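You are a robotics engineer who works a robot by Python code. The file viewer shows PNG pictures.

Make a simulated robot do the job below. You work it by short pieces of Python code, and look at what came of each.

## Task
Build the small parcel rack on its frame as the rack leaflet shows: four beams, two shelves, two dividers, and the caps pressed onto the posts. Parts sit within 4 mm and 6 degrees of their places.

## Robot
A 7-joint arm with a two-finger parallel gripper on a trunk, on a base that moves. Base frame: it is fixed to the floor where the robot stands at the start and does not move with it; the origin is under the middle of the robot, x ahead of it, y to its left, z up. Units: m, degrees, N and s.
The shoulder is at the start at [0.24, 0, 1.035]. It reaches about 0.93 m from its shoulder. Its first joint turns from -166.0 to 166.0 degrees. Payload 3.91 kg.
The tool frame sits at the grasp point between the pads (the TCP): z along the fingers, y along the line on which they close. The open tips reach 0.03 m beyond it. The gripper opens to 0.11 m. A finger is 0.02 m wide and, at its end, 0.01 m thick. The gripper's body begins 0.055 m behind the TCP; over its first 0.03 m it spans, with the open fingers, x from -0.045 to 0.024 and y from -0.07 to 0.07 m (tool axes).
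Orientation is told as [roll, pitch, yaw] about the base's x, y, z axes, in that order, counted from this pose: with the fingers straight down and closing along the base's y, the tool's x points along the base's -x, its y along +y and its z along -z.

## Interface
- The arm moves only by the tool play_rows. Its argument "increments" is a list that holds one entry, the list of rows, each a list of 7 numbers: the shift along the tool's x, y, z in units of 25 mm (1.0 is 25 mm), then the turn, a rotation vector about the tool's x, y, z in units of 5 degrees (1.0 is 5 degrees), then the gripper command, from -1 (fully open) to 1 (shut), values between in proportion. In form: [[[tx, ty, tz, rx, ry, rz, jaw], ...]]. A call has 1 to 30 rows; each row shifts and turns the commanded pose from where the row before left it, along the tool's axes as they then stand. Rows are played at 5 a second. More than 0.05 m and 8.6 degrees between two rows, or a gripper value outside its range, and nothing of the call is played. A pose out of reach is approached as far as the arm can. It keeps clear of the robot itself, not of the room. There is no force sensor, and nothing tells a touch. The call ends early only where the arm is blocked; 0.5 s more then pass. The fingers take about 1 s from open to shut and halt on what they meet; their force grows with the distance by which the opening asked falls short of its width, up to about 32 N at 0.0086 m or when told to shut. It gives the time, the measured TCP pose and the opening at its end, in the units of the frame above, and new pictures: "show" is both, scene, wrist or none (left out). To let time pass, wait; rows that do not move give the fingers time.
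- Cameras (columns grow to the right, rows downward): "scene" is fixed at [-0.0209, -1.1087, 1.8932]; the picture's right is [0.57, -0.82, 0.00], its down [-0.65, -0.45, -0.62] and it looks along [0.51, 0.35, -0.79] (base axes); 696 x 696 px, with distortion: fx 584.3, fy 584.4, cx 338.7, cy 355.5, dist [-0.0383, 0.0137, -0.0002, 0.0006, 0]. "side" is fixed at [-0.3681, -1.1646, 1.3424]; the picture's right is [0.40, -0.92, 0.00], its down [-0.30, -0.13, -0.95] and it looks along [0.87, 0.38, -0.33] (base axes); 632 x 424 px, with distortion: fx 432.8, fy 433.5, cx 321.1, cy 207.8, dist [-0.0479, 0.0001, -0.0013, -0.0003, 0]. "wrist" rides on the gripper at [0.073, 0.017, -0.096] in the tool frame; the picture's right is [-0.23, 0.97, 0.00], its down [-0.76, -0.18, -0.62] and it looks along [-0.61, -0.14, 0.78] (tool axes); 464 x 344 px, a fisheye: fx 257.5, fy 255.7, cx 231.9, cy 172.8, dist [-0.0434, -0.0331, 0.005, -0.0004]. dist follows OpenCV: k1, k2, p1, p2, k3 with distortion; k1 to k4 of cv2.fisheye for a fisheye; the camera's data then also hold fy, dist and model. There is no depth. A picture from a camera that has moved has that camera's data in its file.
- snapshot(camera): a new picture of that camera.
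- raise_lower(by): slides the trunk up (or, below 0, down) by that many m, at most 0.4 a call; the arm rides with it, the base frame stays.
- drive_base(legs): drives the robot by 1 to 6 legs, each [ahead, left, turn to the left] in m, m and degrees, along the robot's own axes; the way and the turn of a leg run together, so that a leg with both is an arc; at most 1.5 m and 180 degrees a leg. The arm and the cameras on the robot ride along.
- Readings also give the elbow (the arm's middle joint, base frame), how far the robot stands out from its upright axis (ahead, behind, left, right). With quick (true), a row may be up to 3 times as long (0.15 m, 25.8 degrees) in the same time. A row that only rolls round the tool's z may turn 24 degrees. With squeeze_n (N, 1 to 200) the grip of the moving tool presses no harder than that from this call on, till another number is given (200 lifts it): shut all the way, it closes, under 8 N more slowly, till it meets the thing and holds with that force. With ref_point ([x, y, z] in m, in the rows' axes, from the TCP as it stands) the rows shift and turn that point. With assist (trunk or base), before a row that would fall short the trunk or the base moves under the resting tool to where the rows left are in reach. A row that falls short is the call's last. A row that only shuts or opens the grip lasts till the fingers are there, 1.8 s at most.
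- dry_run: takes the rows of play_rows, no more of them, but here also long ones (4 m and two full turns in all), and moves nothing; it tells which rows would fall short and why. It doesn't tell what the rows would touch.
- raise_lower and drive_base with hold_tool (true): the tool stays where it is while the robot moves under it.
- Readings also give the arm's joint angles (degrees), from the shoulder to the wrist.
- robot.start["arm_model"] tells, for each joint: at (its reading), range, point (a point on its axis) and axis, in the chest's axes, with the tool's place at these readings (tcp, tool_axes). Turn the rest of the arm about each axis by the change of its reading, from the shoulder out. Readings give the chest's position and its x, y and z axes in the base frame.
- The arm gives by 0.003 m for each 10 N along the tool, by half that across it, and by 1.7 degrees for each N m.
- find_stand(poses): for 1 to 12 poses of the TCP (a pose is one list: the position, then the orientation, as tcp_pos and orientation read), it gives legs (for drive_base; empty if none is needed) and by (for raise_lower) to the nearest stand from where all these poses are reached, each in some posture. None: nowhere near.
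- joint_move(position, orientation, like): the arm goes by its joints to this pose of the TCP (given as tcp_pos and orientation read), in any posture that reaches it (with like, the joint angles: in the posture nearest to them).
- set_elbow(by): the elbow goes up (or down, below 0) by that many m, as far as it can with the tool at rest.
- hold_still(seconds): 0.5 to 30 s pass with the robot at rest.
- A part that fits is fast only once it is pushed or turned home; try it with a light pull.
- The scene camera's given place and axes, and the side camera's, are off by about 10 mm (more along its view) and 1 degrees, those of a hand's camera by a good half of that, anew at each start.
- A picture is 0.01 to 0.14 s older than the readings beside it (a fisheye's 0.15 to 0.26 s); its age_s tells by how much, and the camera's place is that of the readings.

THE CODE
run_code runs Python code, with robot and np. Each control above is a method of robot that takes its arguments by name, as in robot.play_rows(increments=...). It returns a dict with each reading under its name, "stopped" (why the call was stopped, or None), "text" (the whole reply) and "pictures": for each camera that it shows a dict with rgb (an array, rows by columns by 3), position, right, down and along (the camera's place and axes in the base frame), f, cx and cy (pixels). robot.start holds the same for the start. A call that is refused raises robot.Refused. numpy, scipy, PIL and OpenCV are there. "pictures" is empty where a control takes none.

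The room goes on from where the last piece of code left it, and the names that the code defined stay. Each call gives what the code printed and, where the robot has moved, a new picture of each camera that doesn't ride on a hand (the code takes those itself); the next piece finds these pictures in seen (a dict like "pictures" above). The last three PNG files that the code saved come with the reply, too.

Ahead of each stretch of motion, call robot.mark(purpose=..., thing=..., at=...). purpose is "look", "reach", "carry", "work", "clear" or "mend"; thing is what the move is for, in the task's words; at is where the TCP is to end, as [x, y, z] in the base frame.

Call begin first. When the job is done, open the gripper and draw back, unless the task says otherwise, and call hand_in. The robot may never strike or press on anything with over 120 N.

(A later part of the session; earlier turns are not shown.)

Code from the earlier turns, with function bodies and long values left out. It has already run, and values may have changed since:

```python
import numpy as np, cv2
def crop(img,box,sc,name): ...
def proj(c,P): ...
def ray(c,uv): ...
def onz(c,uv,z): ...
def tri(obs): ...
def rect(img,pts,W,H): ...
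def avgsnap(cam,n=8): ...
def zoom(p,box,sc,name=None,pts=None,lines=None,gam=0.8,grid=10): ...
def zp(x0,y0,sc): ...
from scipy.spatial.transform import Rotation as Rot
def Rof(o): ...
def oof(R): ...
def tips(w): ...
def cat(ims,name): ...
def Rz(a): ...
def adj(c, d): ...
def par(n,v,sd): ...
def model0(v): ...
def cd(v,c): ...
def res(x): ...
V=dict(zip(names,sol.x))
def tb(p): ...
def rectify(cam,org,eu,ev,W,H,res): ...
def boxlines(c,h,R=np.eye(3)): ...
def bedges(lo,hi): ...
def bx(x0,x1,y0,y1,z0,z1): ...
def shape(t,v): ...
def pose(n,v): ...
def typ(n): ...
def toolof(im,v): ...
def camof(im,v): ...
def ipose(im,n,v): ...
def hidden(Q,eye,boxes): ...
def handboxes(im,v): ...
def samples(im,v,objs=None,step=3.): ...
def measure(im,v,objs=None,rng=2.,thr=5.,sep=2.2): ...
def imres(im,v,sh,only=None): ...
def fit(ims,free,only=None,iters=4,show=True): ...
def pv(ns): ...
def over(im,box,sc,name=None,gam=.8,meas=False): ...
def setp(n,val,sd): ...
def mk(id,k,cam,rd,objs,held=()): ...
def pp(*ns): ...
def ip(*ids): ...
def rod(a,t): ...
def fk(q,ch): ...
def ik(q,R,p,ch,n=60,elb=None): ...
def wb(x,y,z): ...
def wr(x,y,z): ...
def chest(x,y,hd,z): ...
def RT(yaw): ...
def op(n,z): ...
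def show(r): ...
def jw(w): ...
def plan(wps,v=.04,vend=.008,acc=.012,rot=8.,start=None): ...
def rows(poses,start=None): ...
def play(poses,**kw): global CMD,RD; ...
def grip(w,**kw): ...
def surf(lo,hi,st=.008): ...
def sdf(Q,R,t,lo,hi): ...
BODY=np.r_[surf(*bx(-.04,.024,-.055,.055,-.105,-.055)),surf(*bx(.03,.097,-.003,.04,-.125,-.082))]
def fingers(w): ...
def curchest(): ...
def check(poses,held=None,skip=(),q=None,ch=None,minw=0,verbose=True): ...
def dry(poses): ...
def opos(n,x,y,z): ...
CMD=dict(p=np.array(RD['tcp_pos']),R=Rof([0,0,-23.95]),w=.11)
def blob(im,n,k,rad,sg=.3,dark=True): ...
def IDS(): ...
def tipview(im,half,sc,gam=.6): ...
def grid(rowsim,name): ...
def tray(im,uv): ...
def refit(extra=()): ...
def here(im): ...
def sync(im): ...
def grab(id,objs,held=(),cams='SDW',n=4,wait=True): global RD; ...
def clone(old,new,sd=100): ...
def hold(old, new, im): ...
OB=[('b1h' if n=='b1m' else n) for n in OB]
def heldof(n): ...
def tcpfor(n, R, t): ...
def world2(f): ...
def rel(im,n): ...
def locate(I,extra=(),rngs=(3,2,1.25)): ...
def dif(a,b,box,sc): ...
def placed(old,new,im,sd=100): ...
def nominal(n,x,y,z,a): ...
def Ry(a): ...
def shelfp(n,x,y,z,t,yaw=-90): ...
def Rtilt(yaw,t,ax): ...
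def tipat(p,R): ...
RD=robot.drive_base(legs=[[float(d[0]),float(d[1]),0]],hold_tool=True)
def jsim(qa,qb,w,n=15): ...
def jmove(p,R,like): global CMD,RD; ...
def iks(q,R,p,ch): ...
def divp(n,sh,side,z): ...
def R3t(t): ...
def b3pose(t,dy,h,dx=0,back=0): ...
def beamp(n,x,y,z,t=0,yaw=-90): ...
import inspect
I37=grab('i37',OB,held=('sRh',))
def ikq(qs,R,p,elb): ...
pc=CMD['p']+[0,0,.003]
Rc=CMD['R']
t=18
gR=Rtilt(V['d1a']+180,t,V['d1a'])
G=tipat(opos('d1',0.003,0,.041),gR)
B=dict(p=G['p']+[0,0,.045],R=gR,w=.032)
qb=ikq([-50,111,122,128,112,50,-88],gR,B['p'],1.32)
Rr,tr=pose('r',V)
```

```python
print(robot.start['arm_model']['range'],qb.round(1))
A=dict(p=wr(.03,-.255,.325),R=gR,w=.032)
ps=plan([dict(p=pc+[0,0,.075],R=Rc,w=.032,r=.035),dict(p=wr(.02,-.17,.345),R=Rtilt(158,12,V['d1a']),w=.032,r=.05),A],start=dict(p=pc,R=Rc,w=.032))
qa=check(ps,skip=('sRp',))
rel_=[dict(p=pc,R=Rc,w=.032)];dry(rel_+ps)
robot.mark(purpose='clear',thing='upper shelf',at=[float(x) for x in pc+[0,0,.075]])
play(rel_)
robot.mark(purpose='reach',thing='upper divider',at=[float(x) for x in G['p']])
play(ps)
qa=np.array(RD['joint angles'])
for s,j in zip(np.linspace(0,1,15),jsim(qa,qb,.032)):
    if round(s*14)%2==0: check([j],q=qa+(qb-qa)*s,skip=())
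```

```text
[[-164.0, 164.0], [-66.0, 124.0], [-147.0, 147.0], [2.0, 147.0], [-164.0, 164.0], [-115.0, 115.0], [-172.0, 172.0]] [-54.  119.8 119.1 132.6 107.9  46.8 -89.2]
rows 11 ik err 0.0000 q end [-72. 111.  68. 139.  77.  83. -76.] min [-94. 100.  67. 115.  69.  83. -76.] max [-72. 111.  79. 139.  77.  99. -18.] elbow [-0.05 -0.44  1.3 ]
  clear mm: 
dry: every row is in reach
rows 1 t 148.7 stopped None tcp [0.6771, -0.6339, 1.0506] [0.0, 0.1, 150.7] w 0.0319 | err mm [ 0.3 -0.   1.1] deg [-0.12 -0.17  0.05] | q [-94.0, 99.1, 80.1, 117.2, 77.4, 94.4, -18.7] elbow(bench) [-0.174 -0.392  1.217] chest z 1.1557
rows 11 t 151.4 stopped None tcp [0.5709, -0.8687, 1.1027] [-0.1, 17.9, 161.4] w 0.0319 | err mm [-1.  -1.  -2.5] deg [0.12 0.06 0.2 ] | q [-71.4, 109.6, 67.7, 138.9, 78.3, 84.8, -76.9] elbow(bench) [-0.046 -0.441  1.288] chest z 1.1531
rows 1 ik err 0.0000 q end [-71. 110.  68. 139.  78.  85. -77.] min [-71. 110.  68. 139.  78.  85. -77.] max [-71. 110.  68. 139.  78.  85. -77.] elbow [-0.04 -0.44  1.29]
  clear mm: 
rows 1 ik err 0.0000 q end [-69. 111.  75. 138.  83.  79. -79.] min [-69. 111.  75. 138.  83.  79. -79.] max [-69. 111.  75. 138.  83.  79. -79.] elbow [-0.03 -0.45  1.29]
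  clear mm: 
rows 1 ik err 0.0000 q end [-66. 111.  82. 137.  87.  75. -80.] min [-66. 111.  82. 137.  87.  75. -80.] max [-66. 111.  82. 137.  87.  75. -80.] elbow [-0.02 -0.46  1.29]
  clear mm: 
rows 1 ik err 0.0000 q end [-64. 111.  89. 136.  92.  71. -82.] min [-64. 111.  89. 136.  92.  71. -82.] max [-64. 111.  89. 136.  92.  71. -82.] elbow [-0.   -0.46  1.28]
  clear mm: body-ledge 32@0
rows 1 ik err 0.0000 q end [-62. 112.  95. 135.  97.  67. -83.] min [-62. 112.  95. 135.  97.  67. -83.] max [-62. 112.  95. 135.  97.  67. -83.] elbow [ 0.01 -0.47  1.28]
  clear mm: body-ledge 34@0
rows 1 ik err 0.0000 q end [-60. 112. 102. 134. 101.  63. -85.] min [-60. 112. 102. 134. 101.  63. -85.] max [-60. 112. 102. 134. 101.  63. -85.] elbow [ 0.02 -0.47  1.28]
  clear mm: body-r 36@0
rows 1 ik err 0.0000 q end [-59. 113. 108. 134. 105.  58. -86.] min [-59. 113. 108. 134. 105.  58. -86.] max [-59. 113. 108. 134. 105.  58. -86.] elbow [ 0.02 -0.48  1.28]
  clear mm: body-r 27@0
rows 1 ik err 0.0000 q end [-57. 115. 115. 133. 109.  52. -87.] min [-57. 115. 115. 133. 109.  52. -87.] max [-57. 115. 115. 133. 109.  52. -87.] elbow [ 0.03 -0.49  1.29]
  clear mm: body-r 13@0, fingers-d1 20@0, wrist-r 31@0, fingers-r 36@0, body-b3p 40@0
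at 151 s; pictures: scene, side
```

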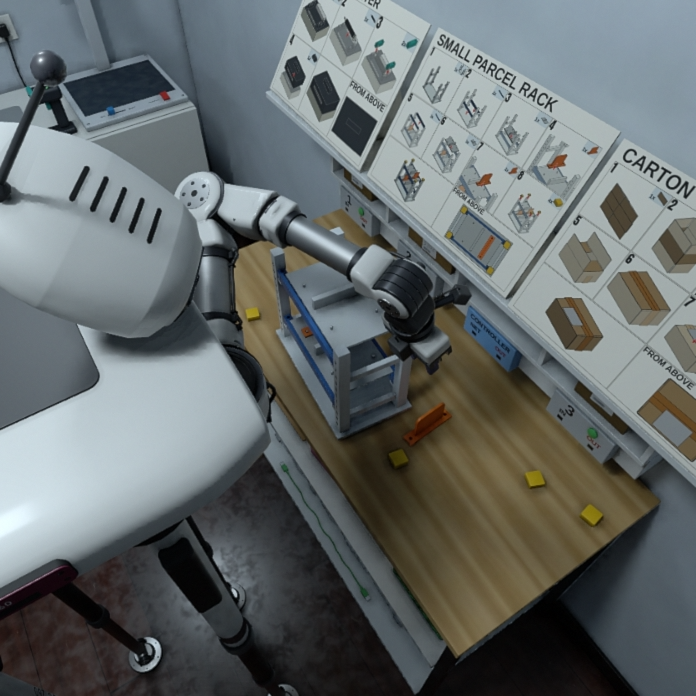

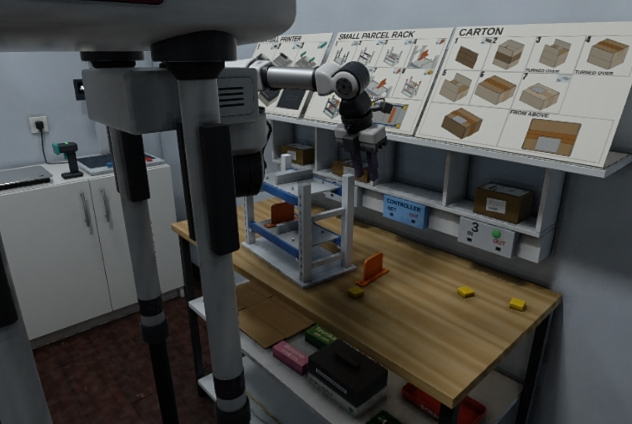

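```python
Bp=G['p']+[0,0,.045]+Rz(V['ra'])@[0,-.005,0]
qb=ikq(qb,gR,Bp,1.315);print(qb.round(1))
jmove(Bp,gR,qb)
I38=grab('i38',OB)
locate(I38,['d1x','d1y','d1a']+pp('sRp'))
rel(I38[0],'sRp')
check([dict(p=Bp,R=gR,w=.032)])
over(I38[2],(0,0,464,344),2,'w.png');over(I38[0],(230,190,500,500),3,'s.png');over(I38[1],(230,80,450,310),4,'d.png')
```

```text
[-54.  119.4 118.  133.  107.7  48.1 -89.6]
None 153.3 err [-0.6  0.7  0.2] [-0.22 -0.35  0.14] [-55.0, 117.1, 116.8, 133.0, 108.9, 50.1, -89.3] [ 0.031 -0.495  1.305] [0.1697, -0.6742, 1.1532]
mount [ 0.0728  0.0167 -0.0959] [-2.285e-01  9.735e-01 -3.000e-04] [-0.608  -0.1425  0.7811]
n 1033 rms 0.52
i38_0 0.0000±0.0001, i38_1 -0.0002±0.0003, i38_2 -0.0009±0.0002, i38_3 -0.0120±0.0788, i38_4 0.1265±0.0735, i38_5 -0.1221±0.0424, d1x 0.6447±0.0003, d1y -0.8782±0.0002, d1a -18.6620±0.2299, sRpx 0.6699±0.0009, sRpy -0.6311±0.0006, sRpa 60.3087±0.6380, sRpz 1.0097±0.0006, sRpr 0.0646±0.5911, sRpp -0.1353±0.1659
true-cmd [-0.7  0.3 -0.3] [-0.14 -0.25  0.05]
sRp in rack frame mm [  0.   -0.7 229.5] rpy [ 6.000e-02 -1.400e-01  8.955e+01]
rows 1 ik err 0.0000 q end [-58. 112. 113. 133. 109.  55. -87.] min [-58. 112. 113. 133. 109.  55. -87.] max [-58. 112. 113. 133. 109.  55. -87.] elbow [ 0.03 -0.48  1.28]
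  clear mm: body-r 19@0, fingers-d1 21@0, wrist-r 37@0
at 154 s; pictures: scene, side, w.png, s.png, d.png
```

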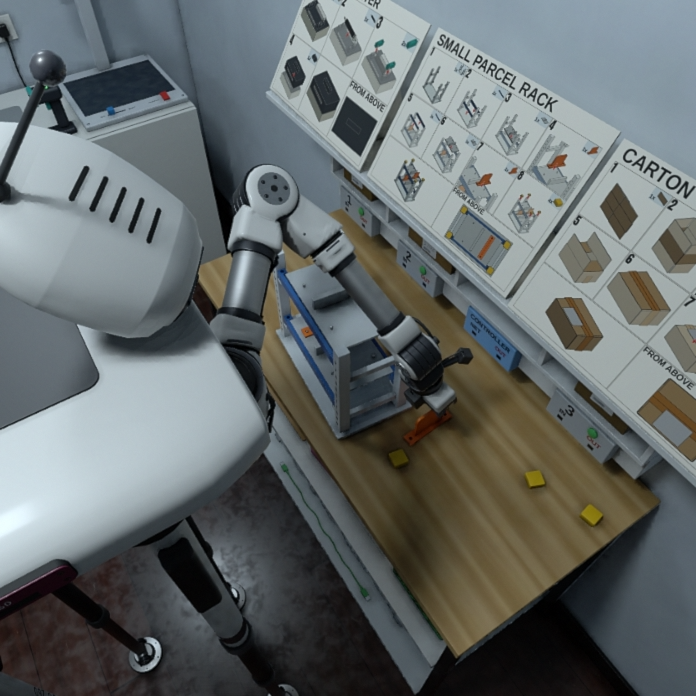

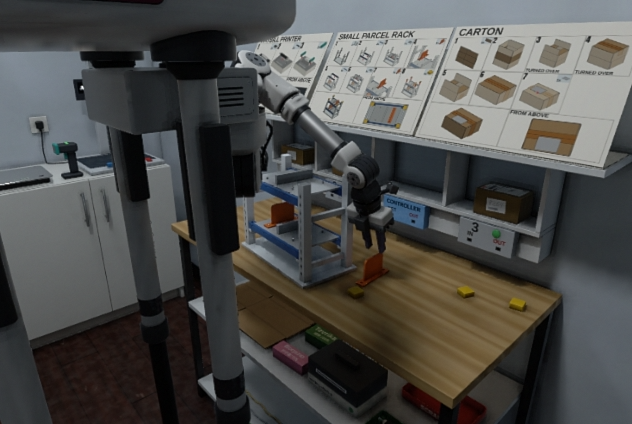

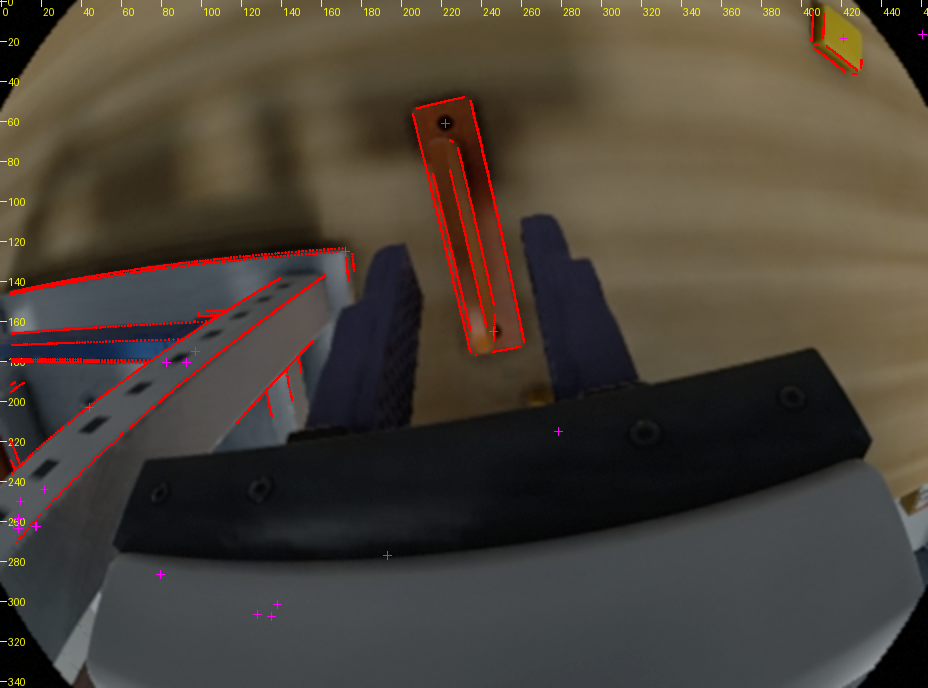

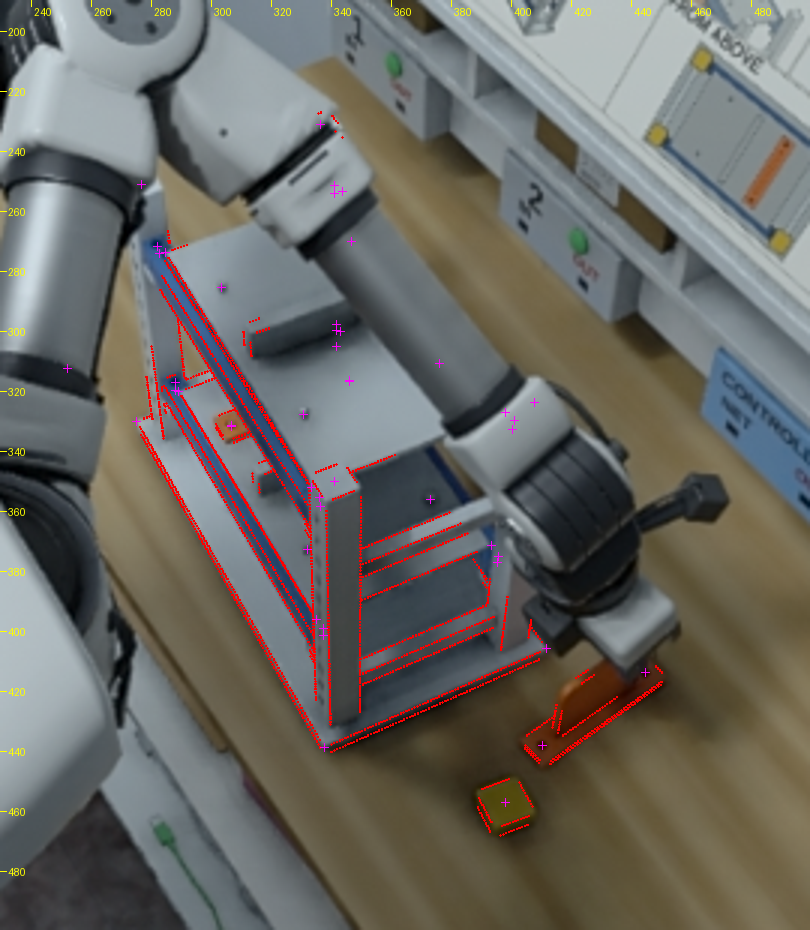

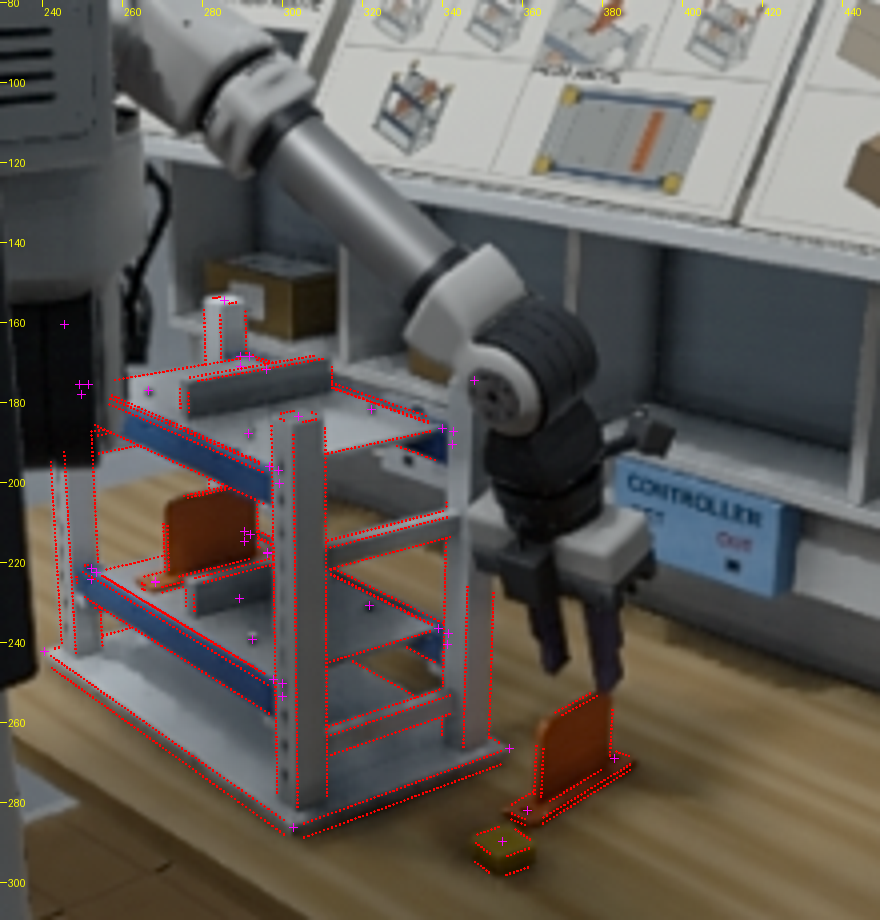

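```python
def replaced(old,new,im):
    R,t=ipose(im,old,V);e=Rot.from_matrix(R).as_euler('xyz',degrees=True)
    for a,x,s_ in zip('xyzrpa',list(t)+list(e),(.001,.001,.001,.3,.3,.3)): setp(new+a,x,s_)
replaced('sRh','sRp',I37[0])
sync(I38[2])
gR=Rtilt(V['d1a']+180,18,V['d1a']);G=tipat(opos('d1',0.003,0,.041),gR);G['w']=.032
ps=plan([dict(G,p=G['p']+[0,0,.025],r=.01),G],v=.014,vend=.005,acc=.006);check(ps,skip=('d1',))
play(ps)
I39=grab('i39',OB)
locate(I39,['d1x','d1y','d1a'])
check([CMD])
over(I39[2],(0,0,464,344),2,'w.png');over(I39[1],(230,80,450,310),4,'d.png')
```

```text
sync [-0.7  0.3 -0.3] [-0.14 -0.25  0.05]
rows 5 ik err 0.0000 q end [-56. 108. 119. 131. 117.  54. -89.] min [-57. 108. 114. 131. 111.  54. -89.] max [-56. 112. 119. 133. 117.  55. -87.] elbow [ 0.04 -0.48  1.25]
  clear mm: body-r 14@3, forearm-r 23@4, wrist-r 32@3, fingers-r 37@3, fingers-bench 38@4
rows 5 t 155.3 stopped None tcp [0.6391, -0.8766, 0.8505] [-0.3, 17.9, 161.3] w 0.0319 | err mm [ 0.4 -0.4  0.7] deg [0.3  0.   0.05] | q [-56.3, 105.8, 117.9, 130.5, 116.8, 56.6, -88.0] elbow(bench) [ 0.039 -0.47   1.235] chest z 1.152
mount [ 0.0725  0.0159 -0.0964] [-0.2264  0.9741 -0.0011] [-0.6096 -0.1408  0.78  ]
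n 898 rms 0.52
i39_0 -0.0004±0.0002, i39_1 -0.0002±0.0003, i39_2 -0.0008±0.0005, i39_3 -0.0081±0.1037, i39_4 0.0366±0.0738, i39_5 0.0851±0.0921, d1x 0.6450±0.0003, d1y -0.8786±0.0003, d1a -18.5780±0.2377
true-cmd [-0.1 -0.8 -0.1] [ 0.26 -0.05  0.04]
rows 1 ik err 0.0000 q end [-57. 106. 118. 131. 117.  56. -88.] min [-57. 106. 118. 131. 117.  56. -88.] max [-57. 106. 118. 131. 117.  56. -88.] elbow [ 0.04 -0.47  1.23]
  clear mm: fingers-d1 13@0, body-r 14@0, forearm-r 20@0, wrist-r 32@0, fingers-r 37@0, fingers-bench 38@0
at 156 s; pictures: scene, side, w.png, d.png
```

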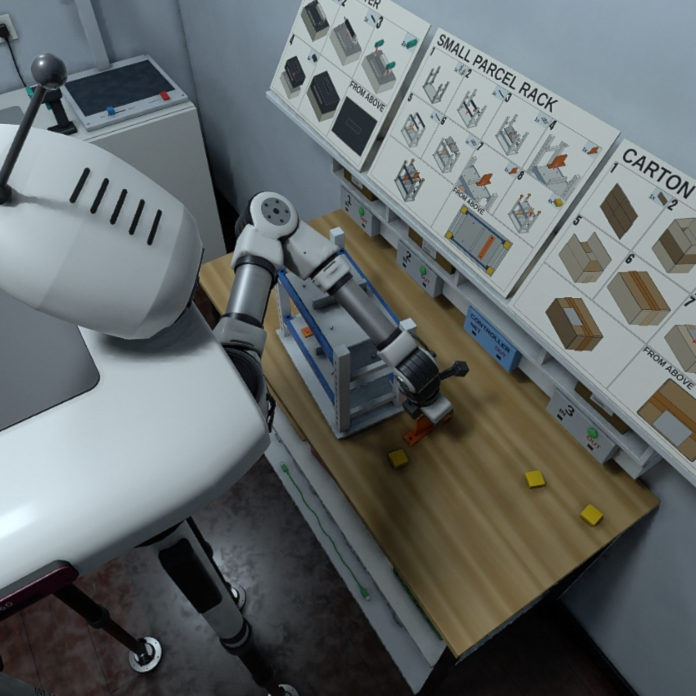

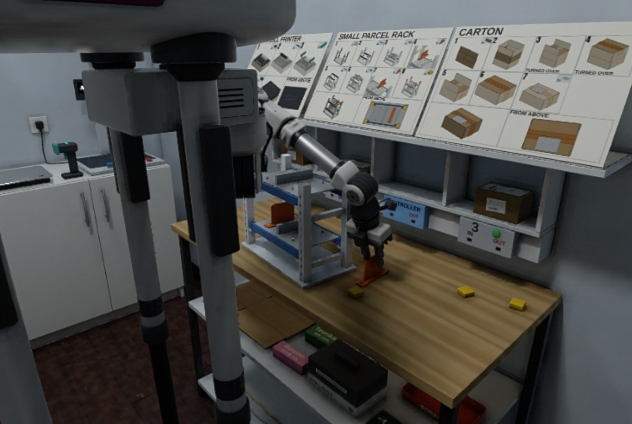

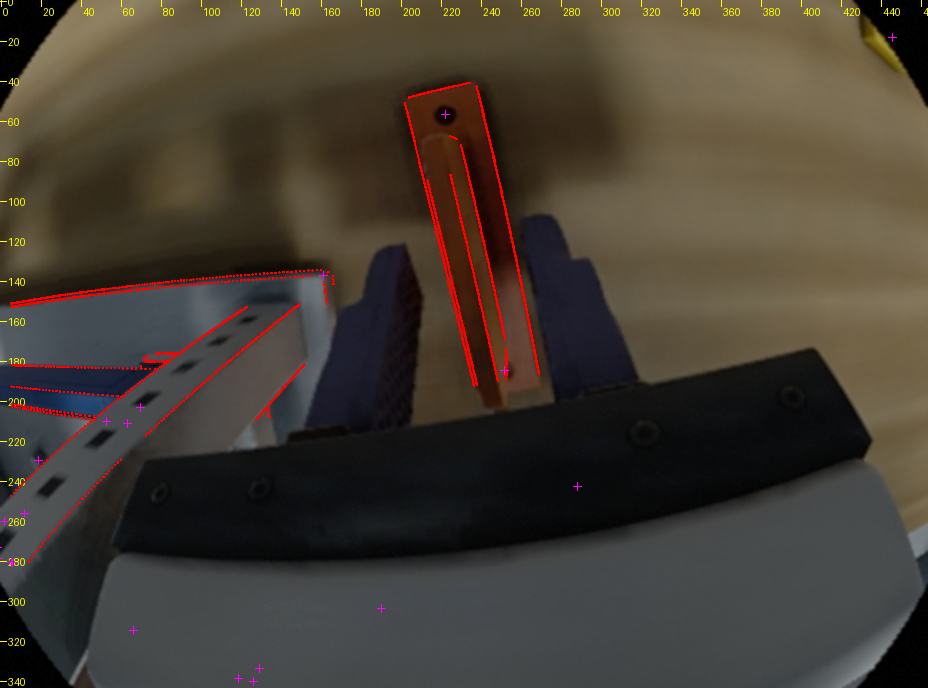

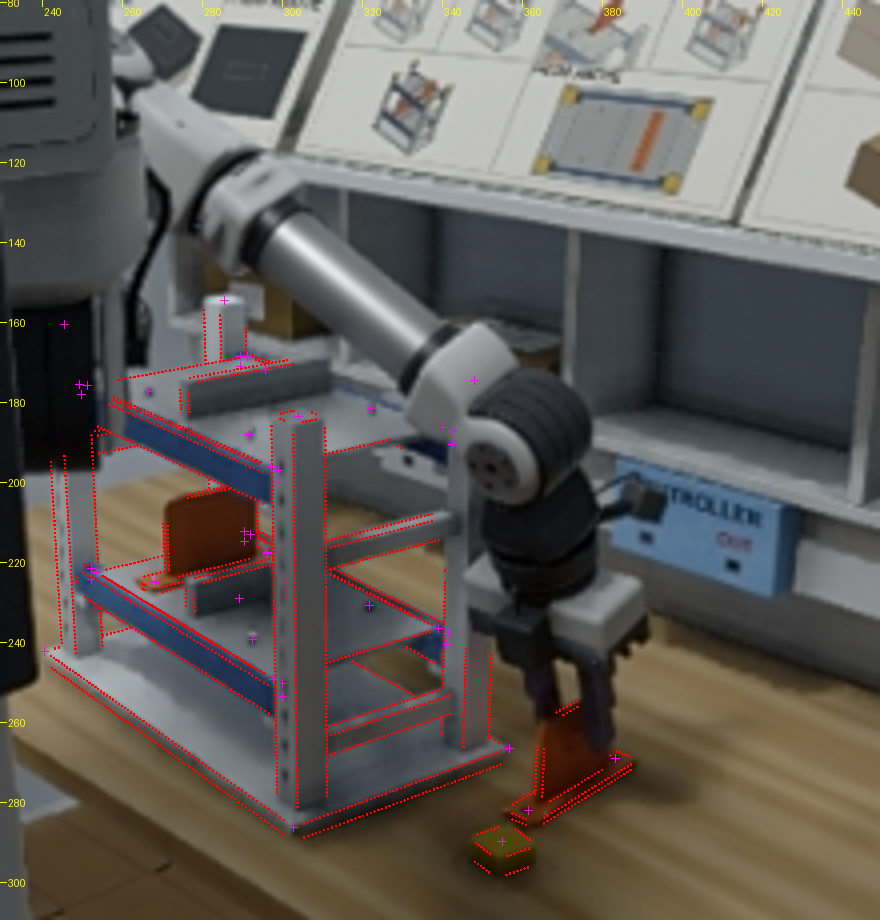

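```python
grip(0)
hold('d1','d1h',I39[2]); OB[OB.index('d1')]='d1h'
pv(pp('d1h'))
sync(I39[2])
p0=CMD['p'].copy();Rg=CMD['R'].copy()
tg=divp('d1h','sRp',-1,.021);print(Rr.T@(tg['p']-tr))
Rm=Rtilt(V['ra']+180+5,14,V['ra']+5)
wps=[dict(p=p0+[0,0,.07]+Rr@[0,-.008,0],R=Rg,w=0,r=.03),
     dict(p=wr(.035,-.245,.27),R=Rg,w=0,r=.06),
     dict(p=wr(.02,-.215,.385),R=Rm,w=0,r=.05),
     dict(p=tg['p']+[0,0,.062],R=tg['R'],w=0,r=.04),
     tg]
ps=plan(wps,vend=.005);check(ps,held=heldof('d1h'),minw=.006);dry(ps)
```

```text
rows 1 t 156.7 stopped None tcp [0.6391, -0.8767, 0.8506] [0.0, 17.7, 161.5] w 0.0053 | err mm [ 0.4 -0.5  0.8] deg [0.1  0.28 0.16] | q [-56.4, 105.8, 117.9, 130.5, 116.5, 56.3, -87.7] elbow(bench) [ 0.036 -0.473  1.233] chest z 1.152
d1hx 0.0151±0.0000, d1hy -0.0001±0.0000, d1ha -179.9534±0.0000, d1hz -0.0681±0.0000, d1hr -0.2515±0.0000, d1hp 17.9684±0.0000
sync [-0.1 -0.8 -0.1] [ 0.26 -0.05  0.04]
[-0.00607426 -0.06547958  0.31953434]
rows 16 ik err 0.0000 q end [-100.   93.   65.  133.   80.   90.  -29.] min [-100.   93.   58.  129.   67.   57.  -87.] max [-57. 112. 116. 140. 114.  93. -29.] elbow [-0.21 -0.39  1.19]
  clear mm: held-sRp 16@15, held-bench 16@0, body-r 17@0, held-b3p 19@15, held-b4p 20@15, held-c2 26@0, forearm-r 31@0, wrist-r 35@0, held-r 36@9
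dry: every row is in reach
at 157 s; pictures: scene, side
```

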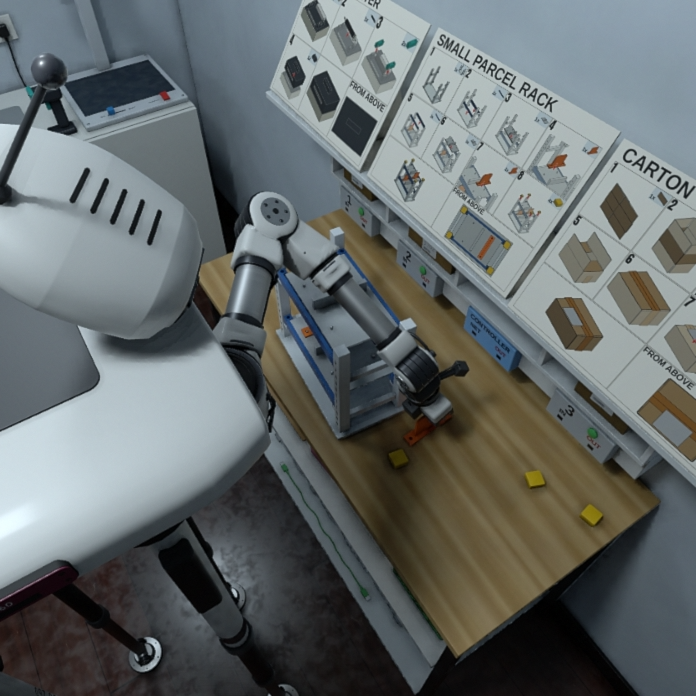

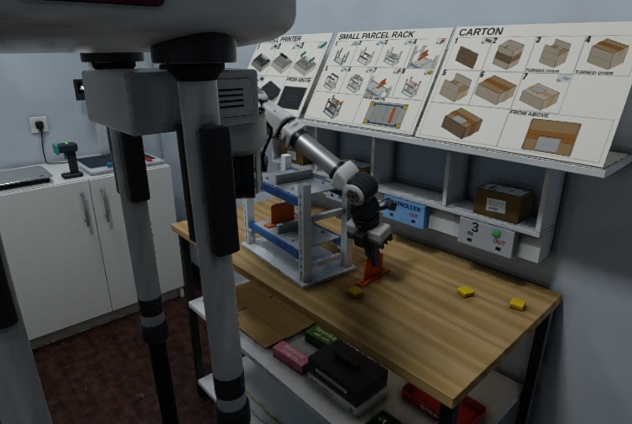

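```python
robot.mark(purpose='carry',thing='upper divider',at=[float(x) for x in divp('d1h','sRp',-1,.006)['p']])
play(ps)
I40=grab('i40',OB,held=('d1h',))
locate(I40,pp('d1h')+pp('sRp'))
rel(I40[0],'d1h');rel(I40[0],'sRp')
over(I40[0],(250,200,430,400),5,'s.png');over(I40[1],(230,120,400,290),5,'d.png');over(I40[2],(0,0,464,344),2,'w.png')
```

```text
rows 16 t 160.4 stopped None tcp [0.6359, -0.6835, 1.101] [0.1, 17.7, 150.5] w 0.0053 | err mm [2.9 1.2 1.2] deg [-0.18  0.41 -0.3 ] | q [-99.7, 93.1, 65.6, 132.3, 79.4, 90.0, -28.7] elbow(bench) [-0.213 -0.39   1.186] chest z 1.1538
mount [ 0.0719  0.0158 -0.0974] [-2.266e-01  9.740e-01  9.000e-04] [-0.6069 -0.1419  0.782 ]
n 1548 rms 0.48
i40_0 -0.0008±0.0001, i40_1 0.0004±0.0001, i40_2 -0.0009±0.0001, i40_3 0.0363±0.0508, i40_4 0.0708±0.0549, i40_5 0.0536±0.0230, d1hx 0.0151±0.0002, d1hy -0.0001±0.0003, d1ha -179.9371±0.4445, d1hz -0.0675±0.0006, d1hr 0.2483±0.1713, d1hp 17.4303±0.5352, sRpx 0.6713±0.0002, sRpy -0.6307±0.0001, sRpa 60.7474±0.1247, sRpz 1.0091±0.0002, sRpr -0.0627±0.2057, sRpp -0.0523±0.0853
true-cmd [2.3 1.3 0. ] [-0.15  0.48 -0.24]
d1h in rack frame mm [  1.4 -63.2 250.7] rpy [ 0.13 -0.19 -0.17]
sRp in rack frame mm [  1.    0.4 228.8] rpy [-6.000e-02 -5.000e-02  8.999e+01]
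at 161 s; pictures: scene, side, s.png, d.png, w.png
```

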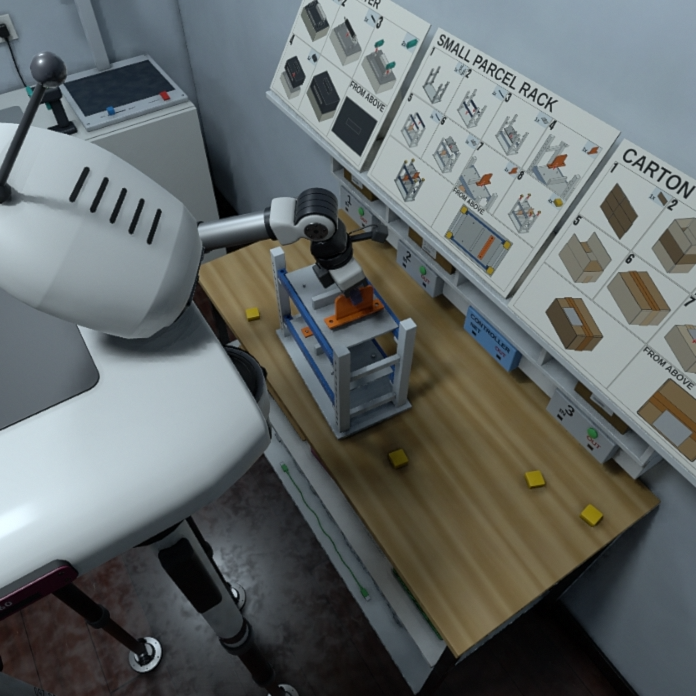

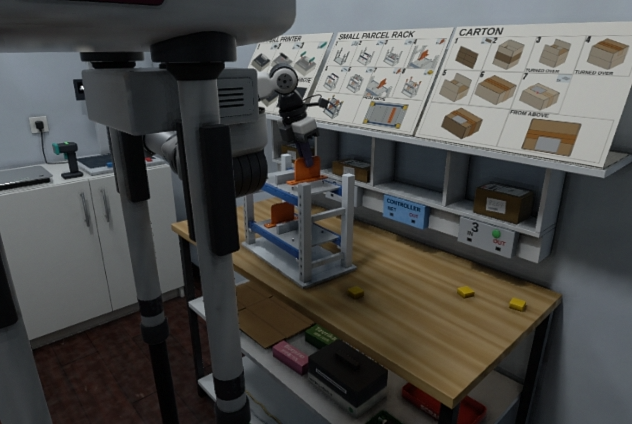

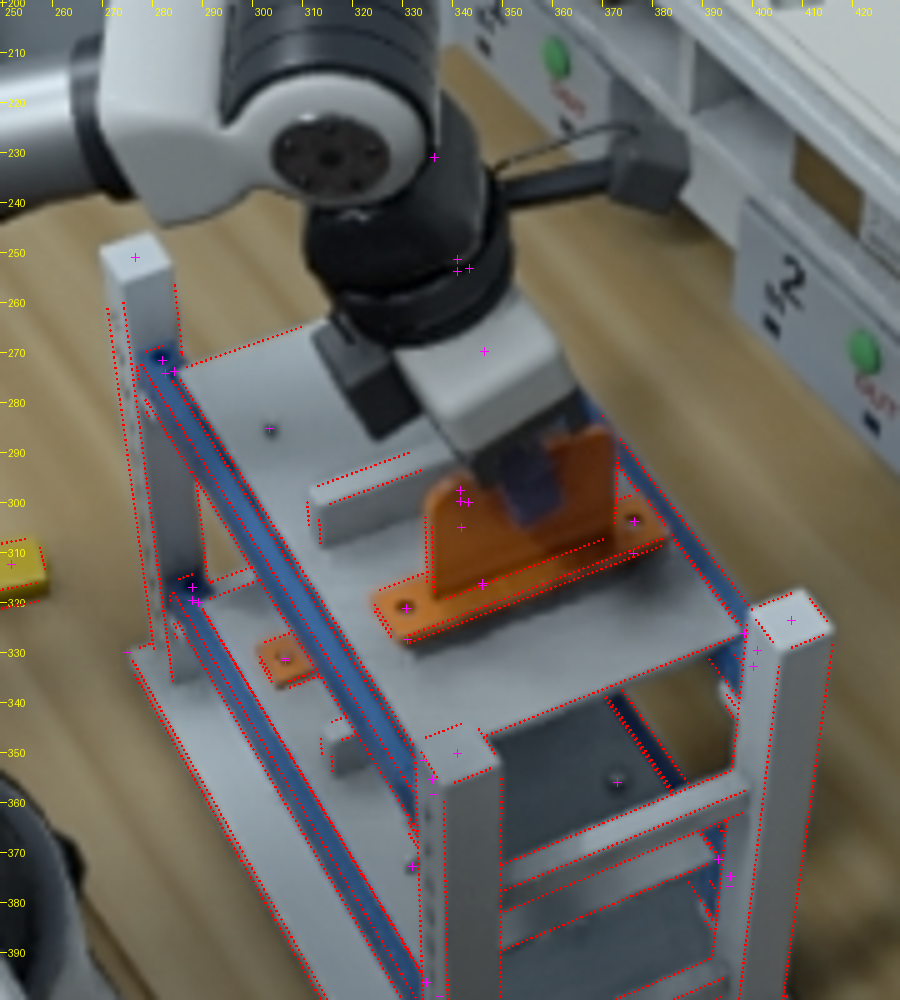

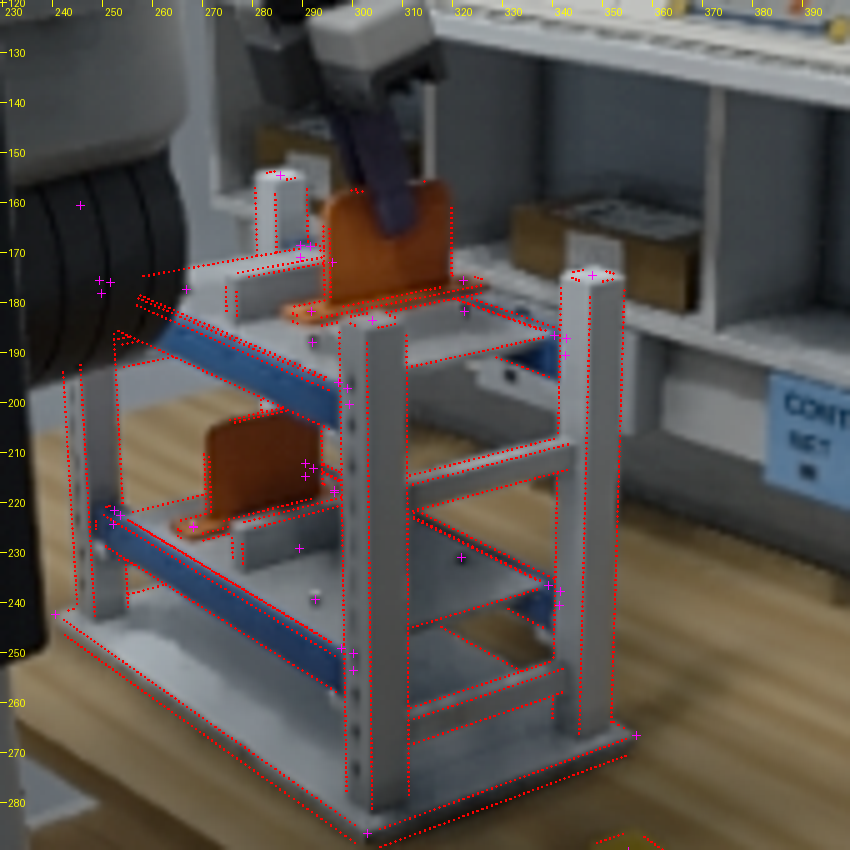

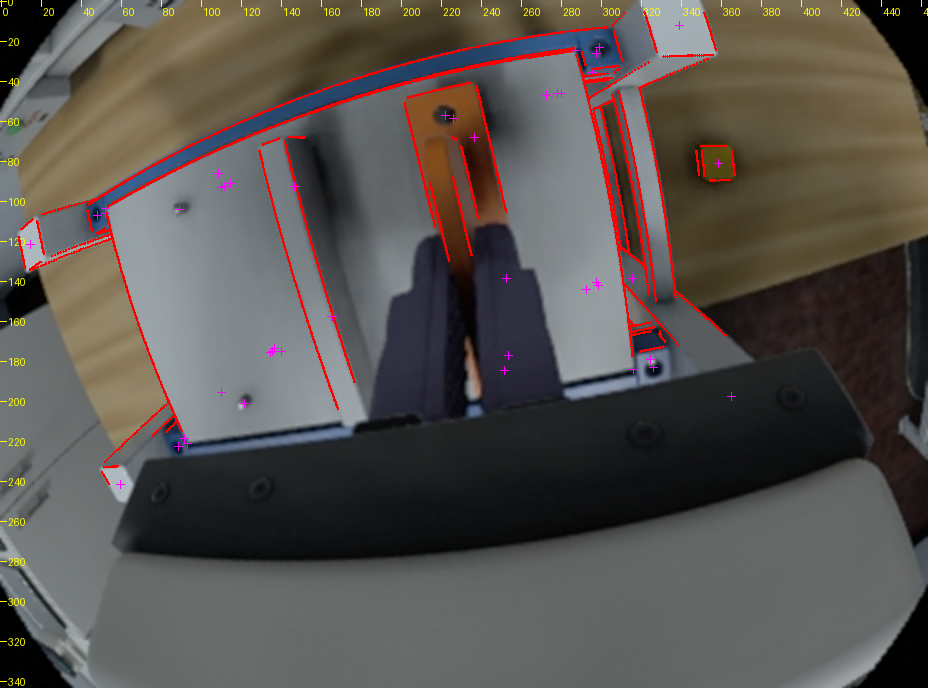

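```python
sync(I40[0])
ps=plan([dict(divp('d1h','sRp',-1,.017),r=.002),divp('d1h','sRp',-1,.0025)],v=.006,vend=.003,acc=.003)
print(len(ps));play(ps)
I41=grab('i41',OB,held=('d1h',))
locate(I41,pp('d1h')+pp('sRp'))
rel(I41[0],'d1h');rel(I41[0],'sRp')
over(I41[0],(250,200,430,400),5,'s.png');over(I41[1],(230,120,400,290),5,'d.png');over(I41[2],(100,0,364,200),3,'w.png')
```

```text
sync [2.3 1.3 0. ] [-0.15  0.48 -0.24]
4
rows 4 t 161.8 stopped None tcp [0.6343, -0.6856, 1.0857] [-0.2, 17.8, 151.1] w 0.0053 | err mm [-0.2 -1.2  5.3] deg [ 0.19 -0.53  0.47] | q [-99.9, 92.2, 67.8, 133.8, 81.7, 88.9, -29.9] elbow(bench) [-0.212 -0.39   1.183] chest z 1.1541
mount [ 0.0726  0.0156 -0.0953] [-0.2301  0.9731 -0.0038] [-0.6076 -0.1407  0.7817]
n 1572 rms 0.46
i41_0 -0.0006±0.0001, i41_1 0.0003±0.0001, i41_2 -0.0015±0.0001, i41_3 -0.0219±0.0495, i41_4 0.2113±0.0552, i41_5 -0.1499±0.0234, d1hx 0.0152±0.0002, d1hy -0.0004±0.0003, d1ha -180.3876±0.4344, d1hz -0.0679±0.0007, d1hr 0.1937±0.1777, d1hp 16.6872±0.5235, sRpx 0.6712±0.0002, sRpy -0.6306±0.0001, sRpa 60.7812±0.0962, sRpz 1.0090±0.0002, sRpr -0.0641±0.1807, sRpp -0.0337±0.0825
true-cmd [-0.8 -0.9  3.8] [ 0.17 -0.32  0.32]
d1h in rack frame mm [  0.9 -65.2 234.7] rpy [ 0.38 -0.94 -0.12]
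sRp in rack frame mm [  0.9   0.4 228.7] rpy [-6.000e-02 -3.000e-02  9.002e+01]
at 162 s; pictures: scene, side, s.png, d.png, w.png
```

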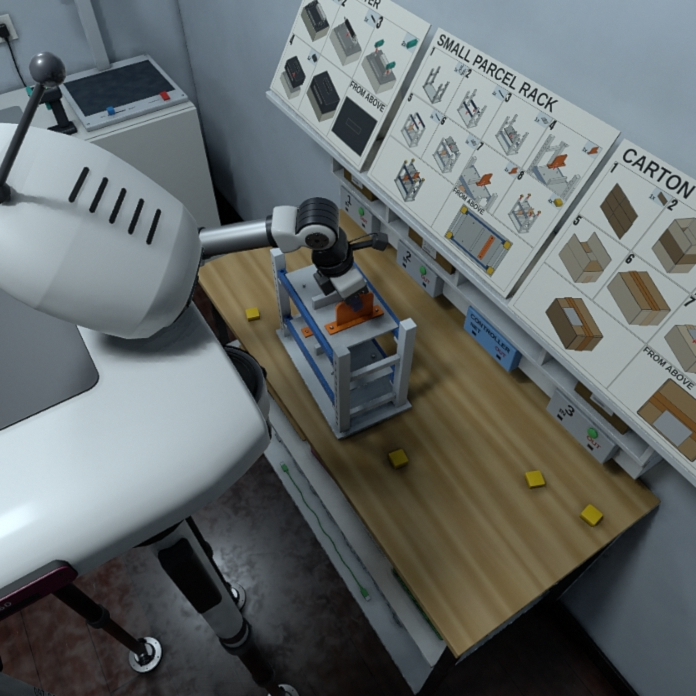

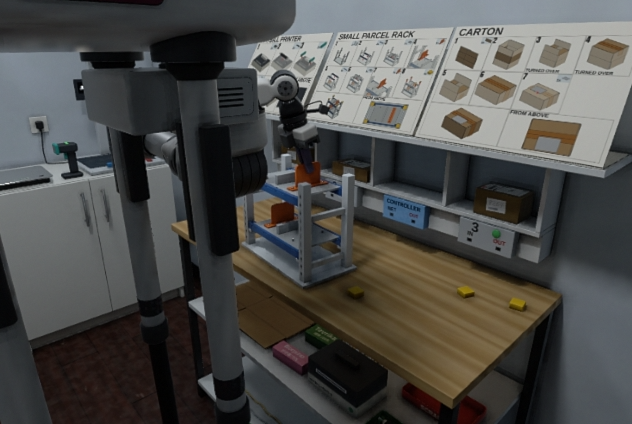

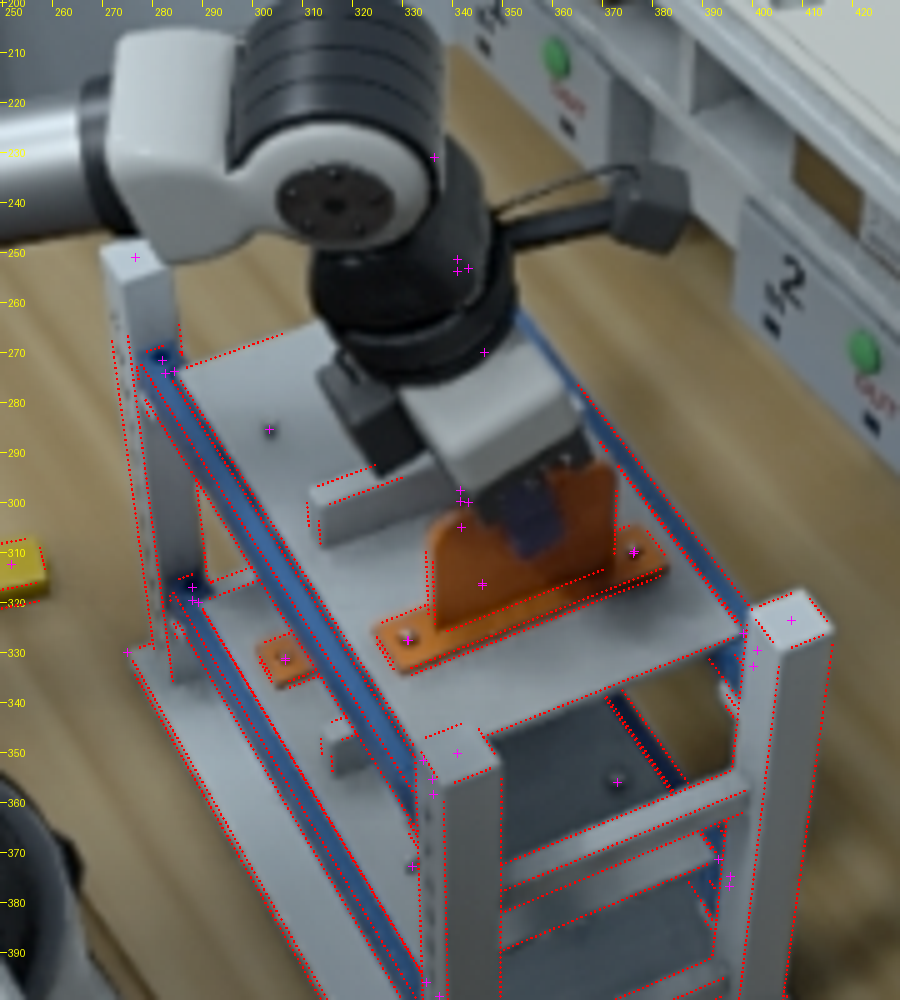

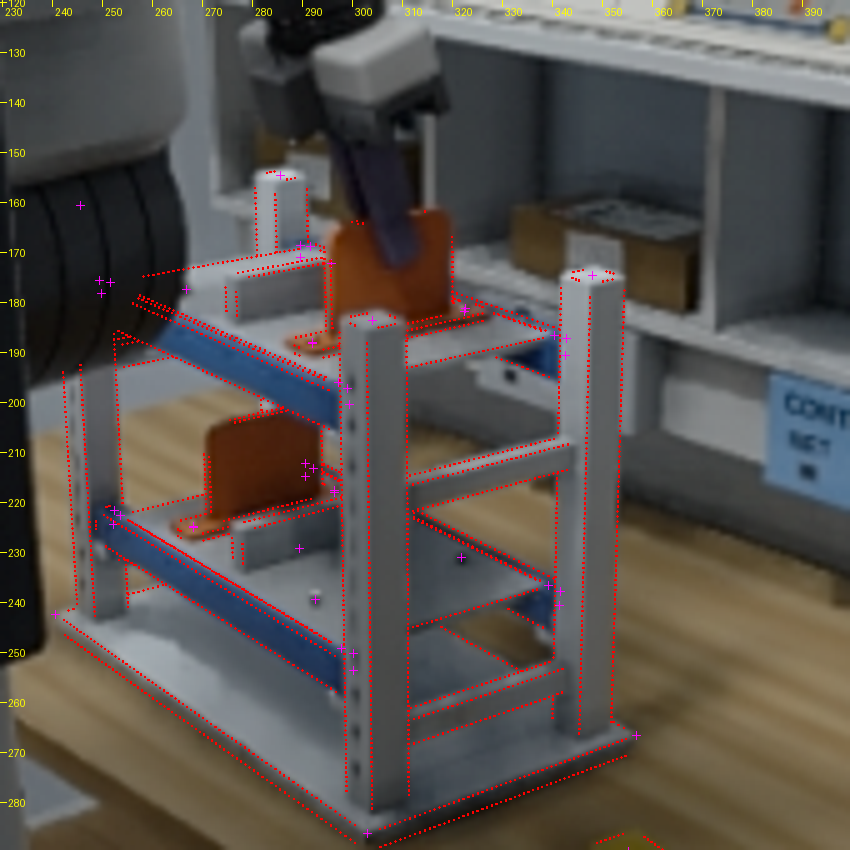

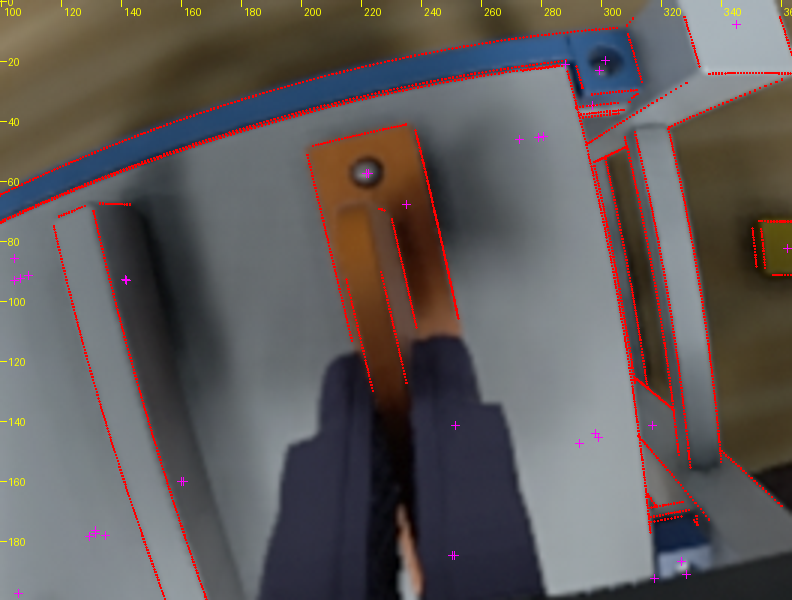

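```python
placed('d1h','d1p',I41[0]);setp('d1pp',0,1);setp('d1pr',0,1)
import io,contextlib
def quiet(f,*a,**k):
    s=io.StringIO()
    with contextlib.redirect_stdout(s): o=f(*a,**k)
    return o,s.getvalue()
def RC(psi,l): return Rtilt(psi,l,psi)   # l>0: wrist leans to the camera's side
POST=dict(FR=(-1,-1),RR=(1,-1),FL=(-1,1),RL=(1,1))
def post(k,z): return wr(POST[k][0]*V['pu'],POST[k][1]*V['pv'],z)
q0=np.array(RD['joint angles'])
for k in POST:
  for dpsi in (0,90,180,270):
    for l in (-18,0,15):
        psi=V['ra']+dpsi;R=RC(psi,l);T=tipat(post(k,.266),R)
        qs=q0.copy();qs[6]=73-(psi-61)
        ps_=[dict(T,p=T['p']+[0,0,z],w=.032) for z in (.045,.045,.045,.03,.015,0)]
        q,s=quiet(check,ps_,q=qs)
        L=s.strip().split('\n');err=float(L[0].split('ik err ')[1].split()[0])
        cl=[c for c in L[1].replace('clear mm:','').split(',') if c.strip() and 'fingers-r' not in c and int(c.split()[1].split('@')[0])<25]
        print(k,round(psi),l,'err',err,q.round(0).astype(int).tolist(),''.join(cl))
```

```text
FR -29 -18 err 0.0 [-85, 109, 78, 131, 55, 100, 138] 
FR -29 0 err 0.0 [-95, 102, 68, 141, 65, 94, 136] 
FR -29 15 err 0.0157 [-110, 113, 66, 147, 65, 71, 145] 
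FR 61 -18 err 0.0 [-100, 92, 69, 136, 58, 93, 55] 
FR 61 0 err 0.0 [-95, 102, 68, 141, 65, 94, 46] 
FR 61 15 err 0.0 [-88, 109, 69, 145, 71, 98, 36] 
FR 151 -18 err 0.0242 [-118, 124, 67, 147, 59, 58, -27] 
FR 151 0 err 0.0 [-95, 102, 68, 141, 65, 94, -44] 
FR 151 15 err 0.0 [-87, 109, 76, 133, 57, 98, -42] 
FR 241 -18 err 0.0 [-86, 110, 69, 146, 72, 100, -146] 
FR 241 0 err 0.0 [-95, 102, 68, 141, 65, 94, -134] 
FR 241 15 err 0.0 [-99, 93, 69, 137, 59, 93, -126] 
RR -29 -18 err 0.0 [-65, 110, 88, 106, 59, 101, 144]  body-ledge 11@5 wrist-ledge 13@5 body-leaflets 20@5 wrist-leaflets 22@5
RR -29 0 err 0.0 [-74, 104, 78, 119, 72, 94, 138] 
RR -29 15 err 0.0 [-82, 100, 74, 130, 83, 85, 135] 
RR 61 -18 err 0.0 [-79, 95, 75, 114, 64, 91, 56] 
RR 61 0 err 0.0 [-74, 104, 78, 119, 72, 94, 49] 
RR 61 15 err 0.0 [-68, 109, 81, 122, 79, 99, 41] 
RR 151 -18 err 0.0 [-83, 99, 73, 132, 85, 84, -45] 
RR 151 0 err 0.0 [-74, 104, 78, 119, 72, 94, -41]    body-ledge -1@5 body-leaflets 8@5
RR 151 15 err 0.0 [-66, 109, 86, 108, 61, 100, -37]    body-ledge -13@5 body-leaflets -10@5 wrist-ledge 21@5
RR 241 -18 err 0.0 [-67, 110, 81, 123, 80, 100, -141] 
RR 241 0 err 0.0 [-74, 104, 78, 119, 72, 94, -132] 
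RR 241 15 err 0.0 [-78, 96, 76, 115, 65, 92, -125] 
FL -29 -18 err 0.0596 [-96, 98, 81, 101, 81, 115, 172] 
FL -29 0 err 0.0541 [-101, 85, 66, 108, 89, 115, 172] 
FL -29 15 err 0.1108 [-115, 79, 69, 113, 87, 103, 172] 
FL 61 -18 err 0.0 [-103, 104, 88, 88, 59, 99, 108] 
FL 61 0 err 0.0 [-106, 99, 79, 102, 78, 99, 98] 
FL 61 15 err 0.0 [-107, 98, 77, 113, 92, 99, 90] 
FL 151 -18 err 0.0 [-114, 86, 70, 110, 84, 93, 10] 
FL 151 0 err 0.0 [-106, 99, 79, 102, 78, 99, 8] 
FL 151 15 err 0.0 [-97, 111, 91, 95, 72, 102, 9] 
FL 241 -18 err 0.0 [-108, 99, 78, 115, 95, 98, -91] 
FL 241 0 err 0.0 [-106, 99, 79, 102, 78, 99, -82] 
FL 241 15 err 0.0 [-104, 103, 86, 91, 62, 98, -74] 
RL -29 -18 err 0.0662 [-76, 98, 82, 81, 85, 115, 172]    body-ledge -13@5 wrist-ledge -10@5 body-leaflets -6@5 wrist-leaflets -2@5
RL -29 0 err 0.0931 [-89, 94, 79, 87, 84, 103, 172]  body-ledge 22@3
RL -29 15 err 0.0914 [-94, 81, 67, 97, 96, 101, 172] 
RL 61 -18 err 0.0 [-80, 105, 94, 67, 58, 98, 108]  body-ledge 5@5 body-leaflets 14@5
RL 61 0 err 0.0 [-84, 100, 82, 83, 81, 99, 96]  body-ledge 9@3 body-leaflets 18@5
RL 61 15 err 0.0 [-85, 101, 83, 94, 93, 97, 88]  body-ledge 11@4 body-leaflets 20@4
RL 151 -18 err 0.0 [-94, 91, 74, 95, 87, 88, 4]  body-ledge 22@5
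RL 151 0 err 0.0 [-84, 100, 82, 83, 81, 99, 6]    body-leaflets -10@4 body-ledge -5@5
RL 151 15 err 0.0 [-73, 111, 101, 71, 69, 102, 11]    body-ledge -14@4 body-leaflets -10@4 wrist-ledge -3@5 wrist-leaflets 5@5
RL 241 -18 err 0.0 [-86, 102, 84, 96, 95, 96, -94]  body-ledge 13@4 body-leaflets 22@3
RL 241 0 err 0.0 [-84, 100, 82, 83, 81, 99, -84]  body-ledge 10@3 body-leaflets 19@5
RL 241 15 err 0.0 [-81, 104, 91, 70, 62, 98, -75]  body-ledge 7@5 body-leaflets 17@5
at 162 s; pictures: none, as the robot has not moved
```

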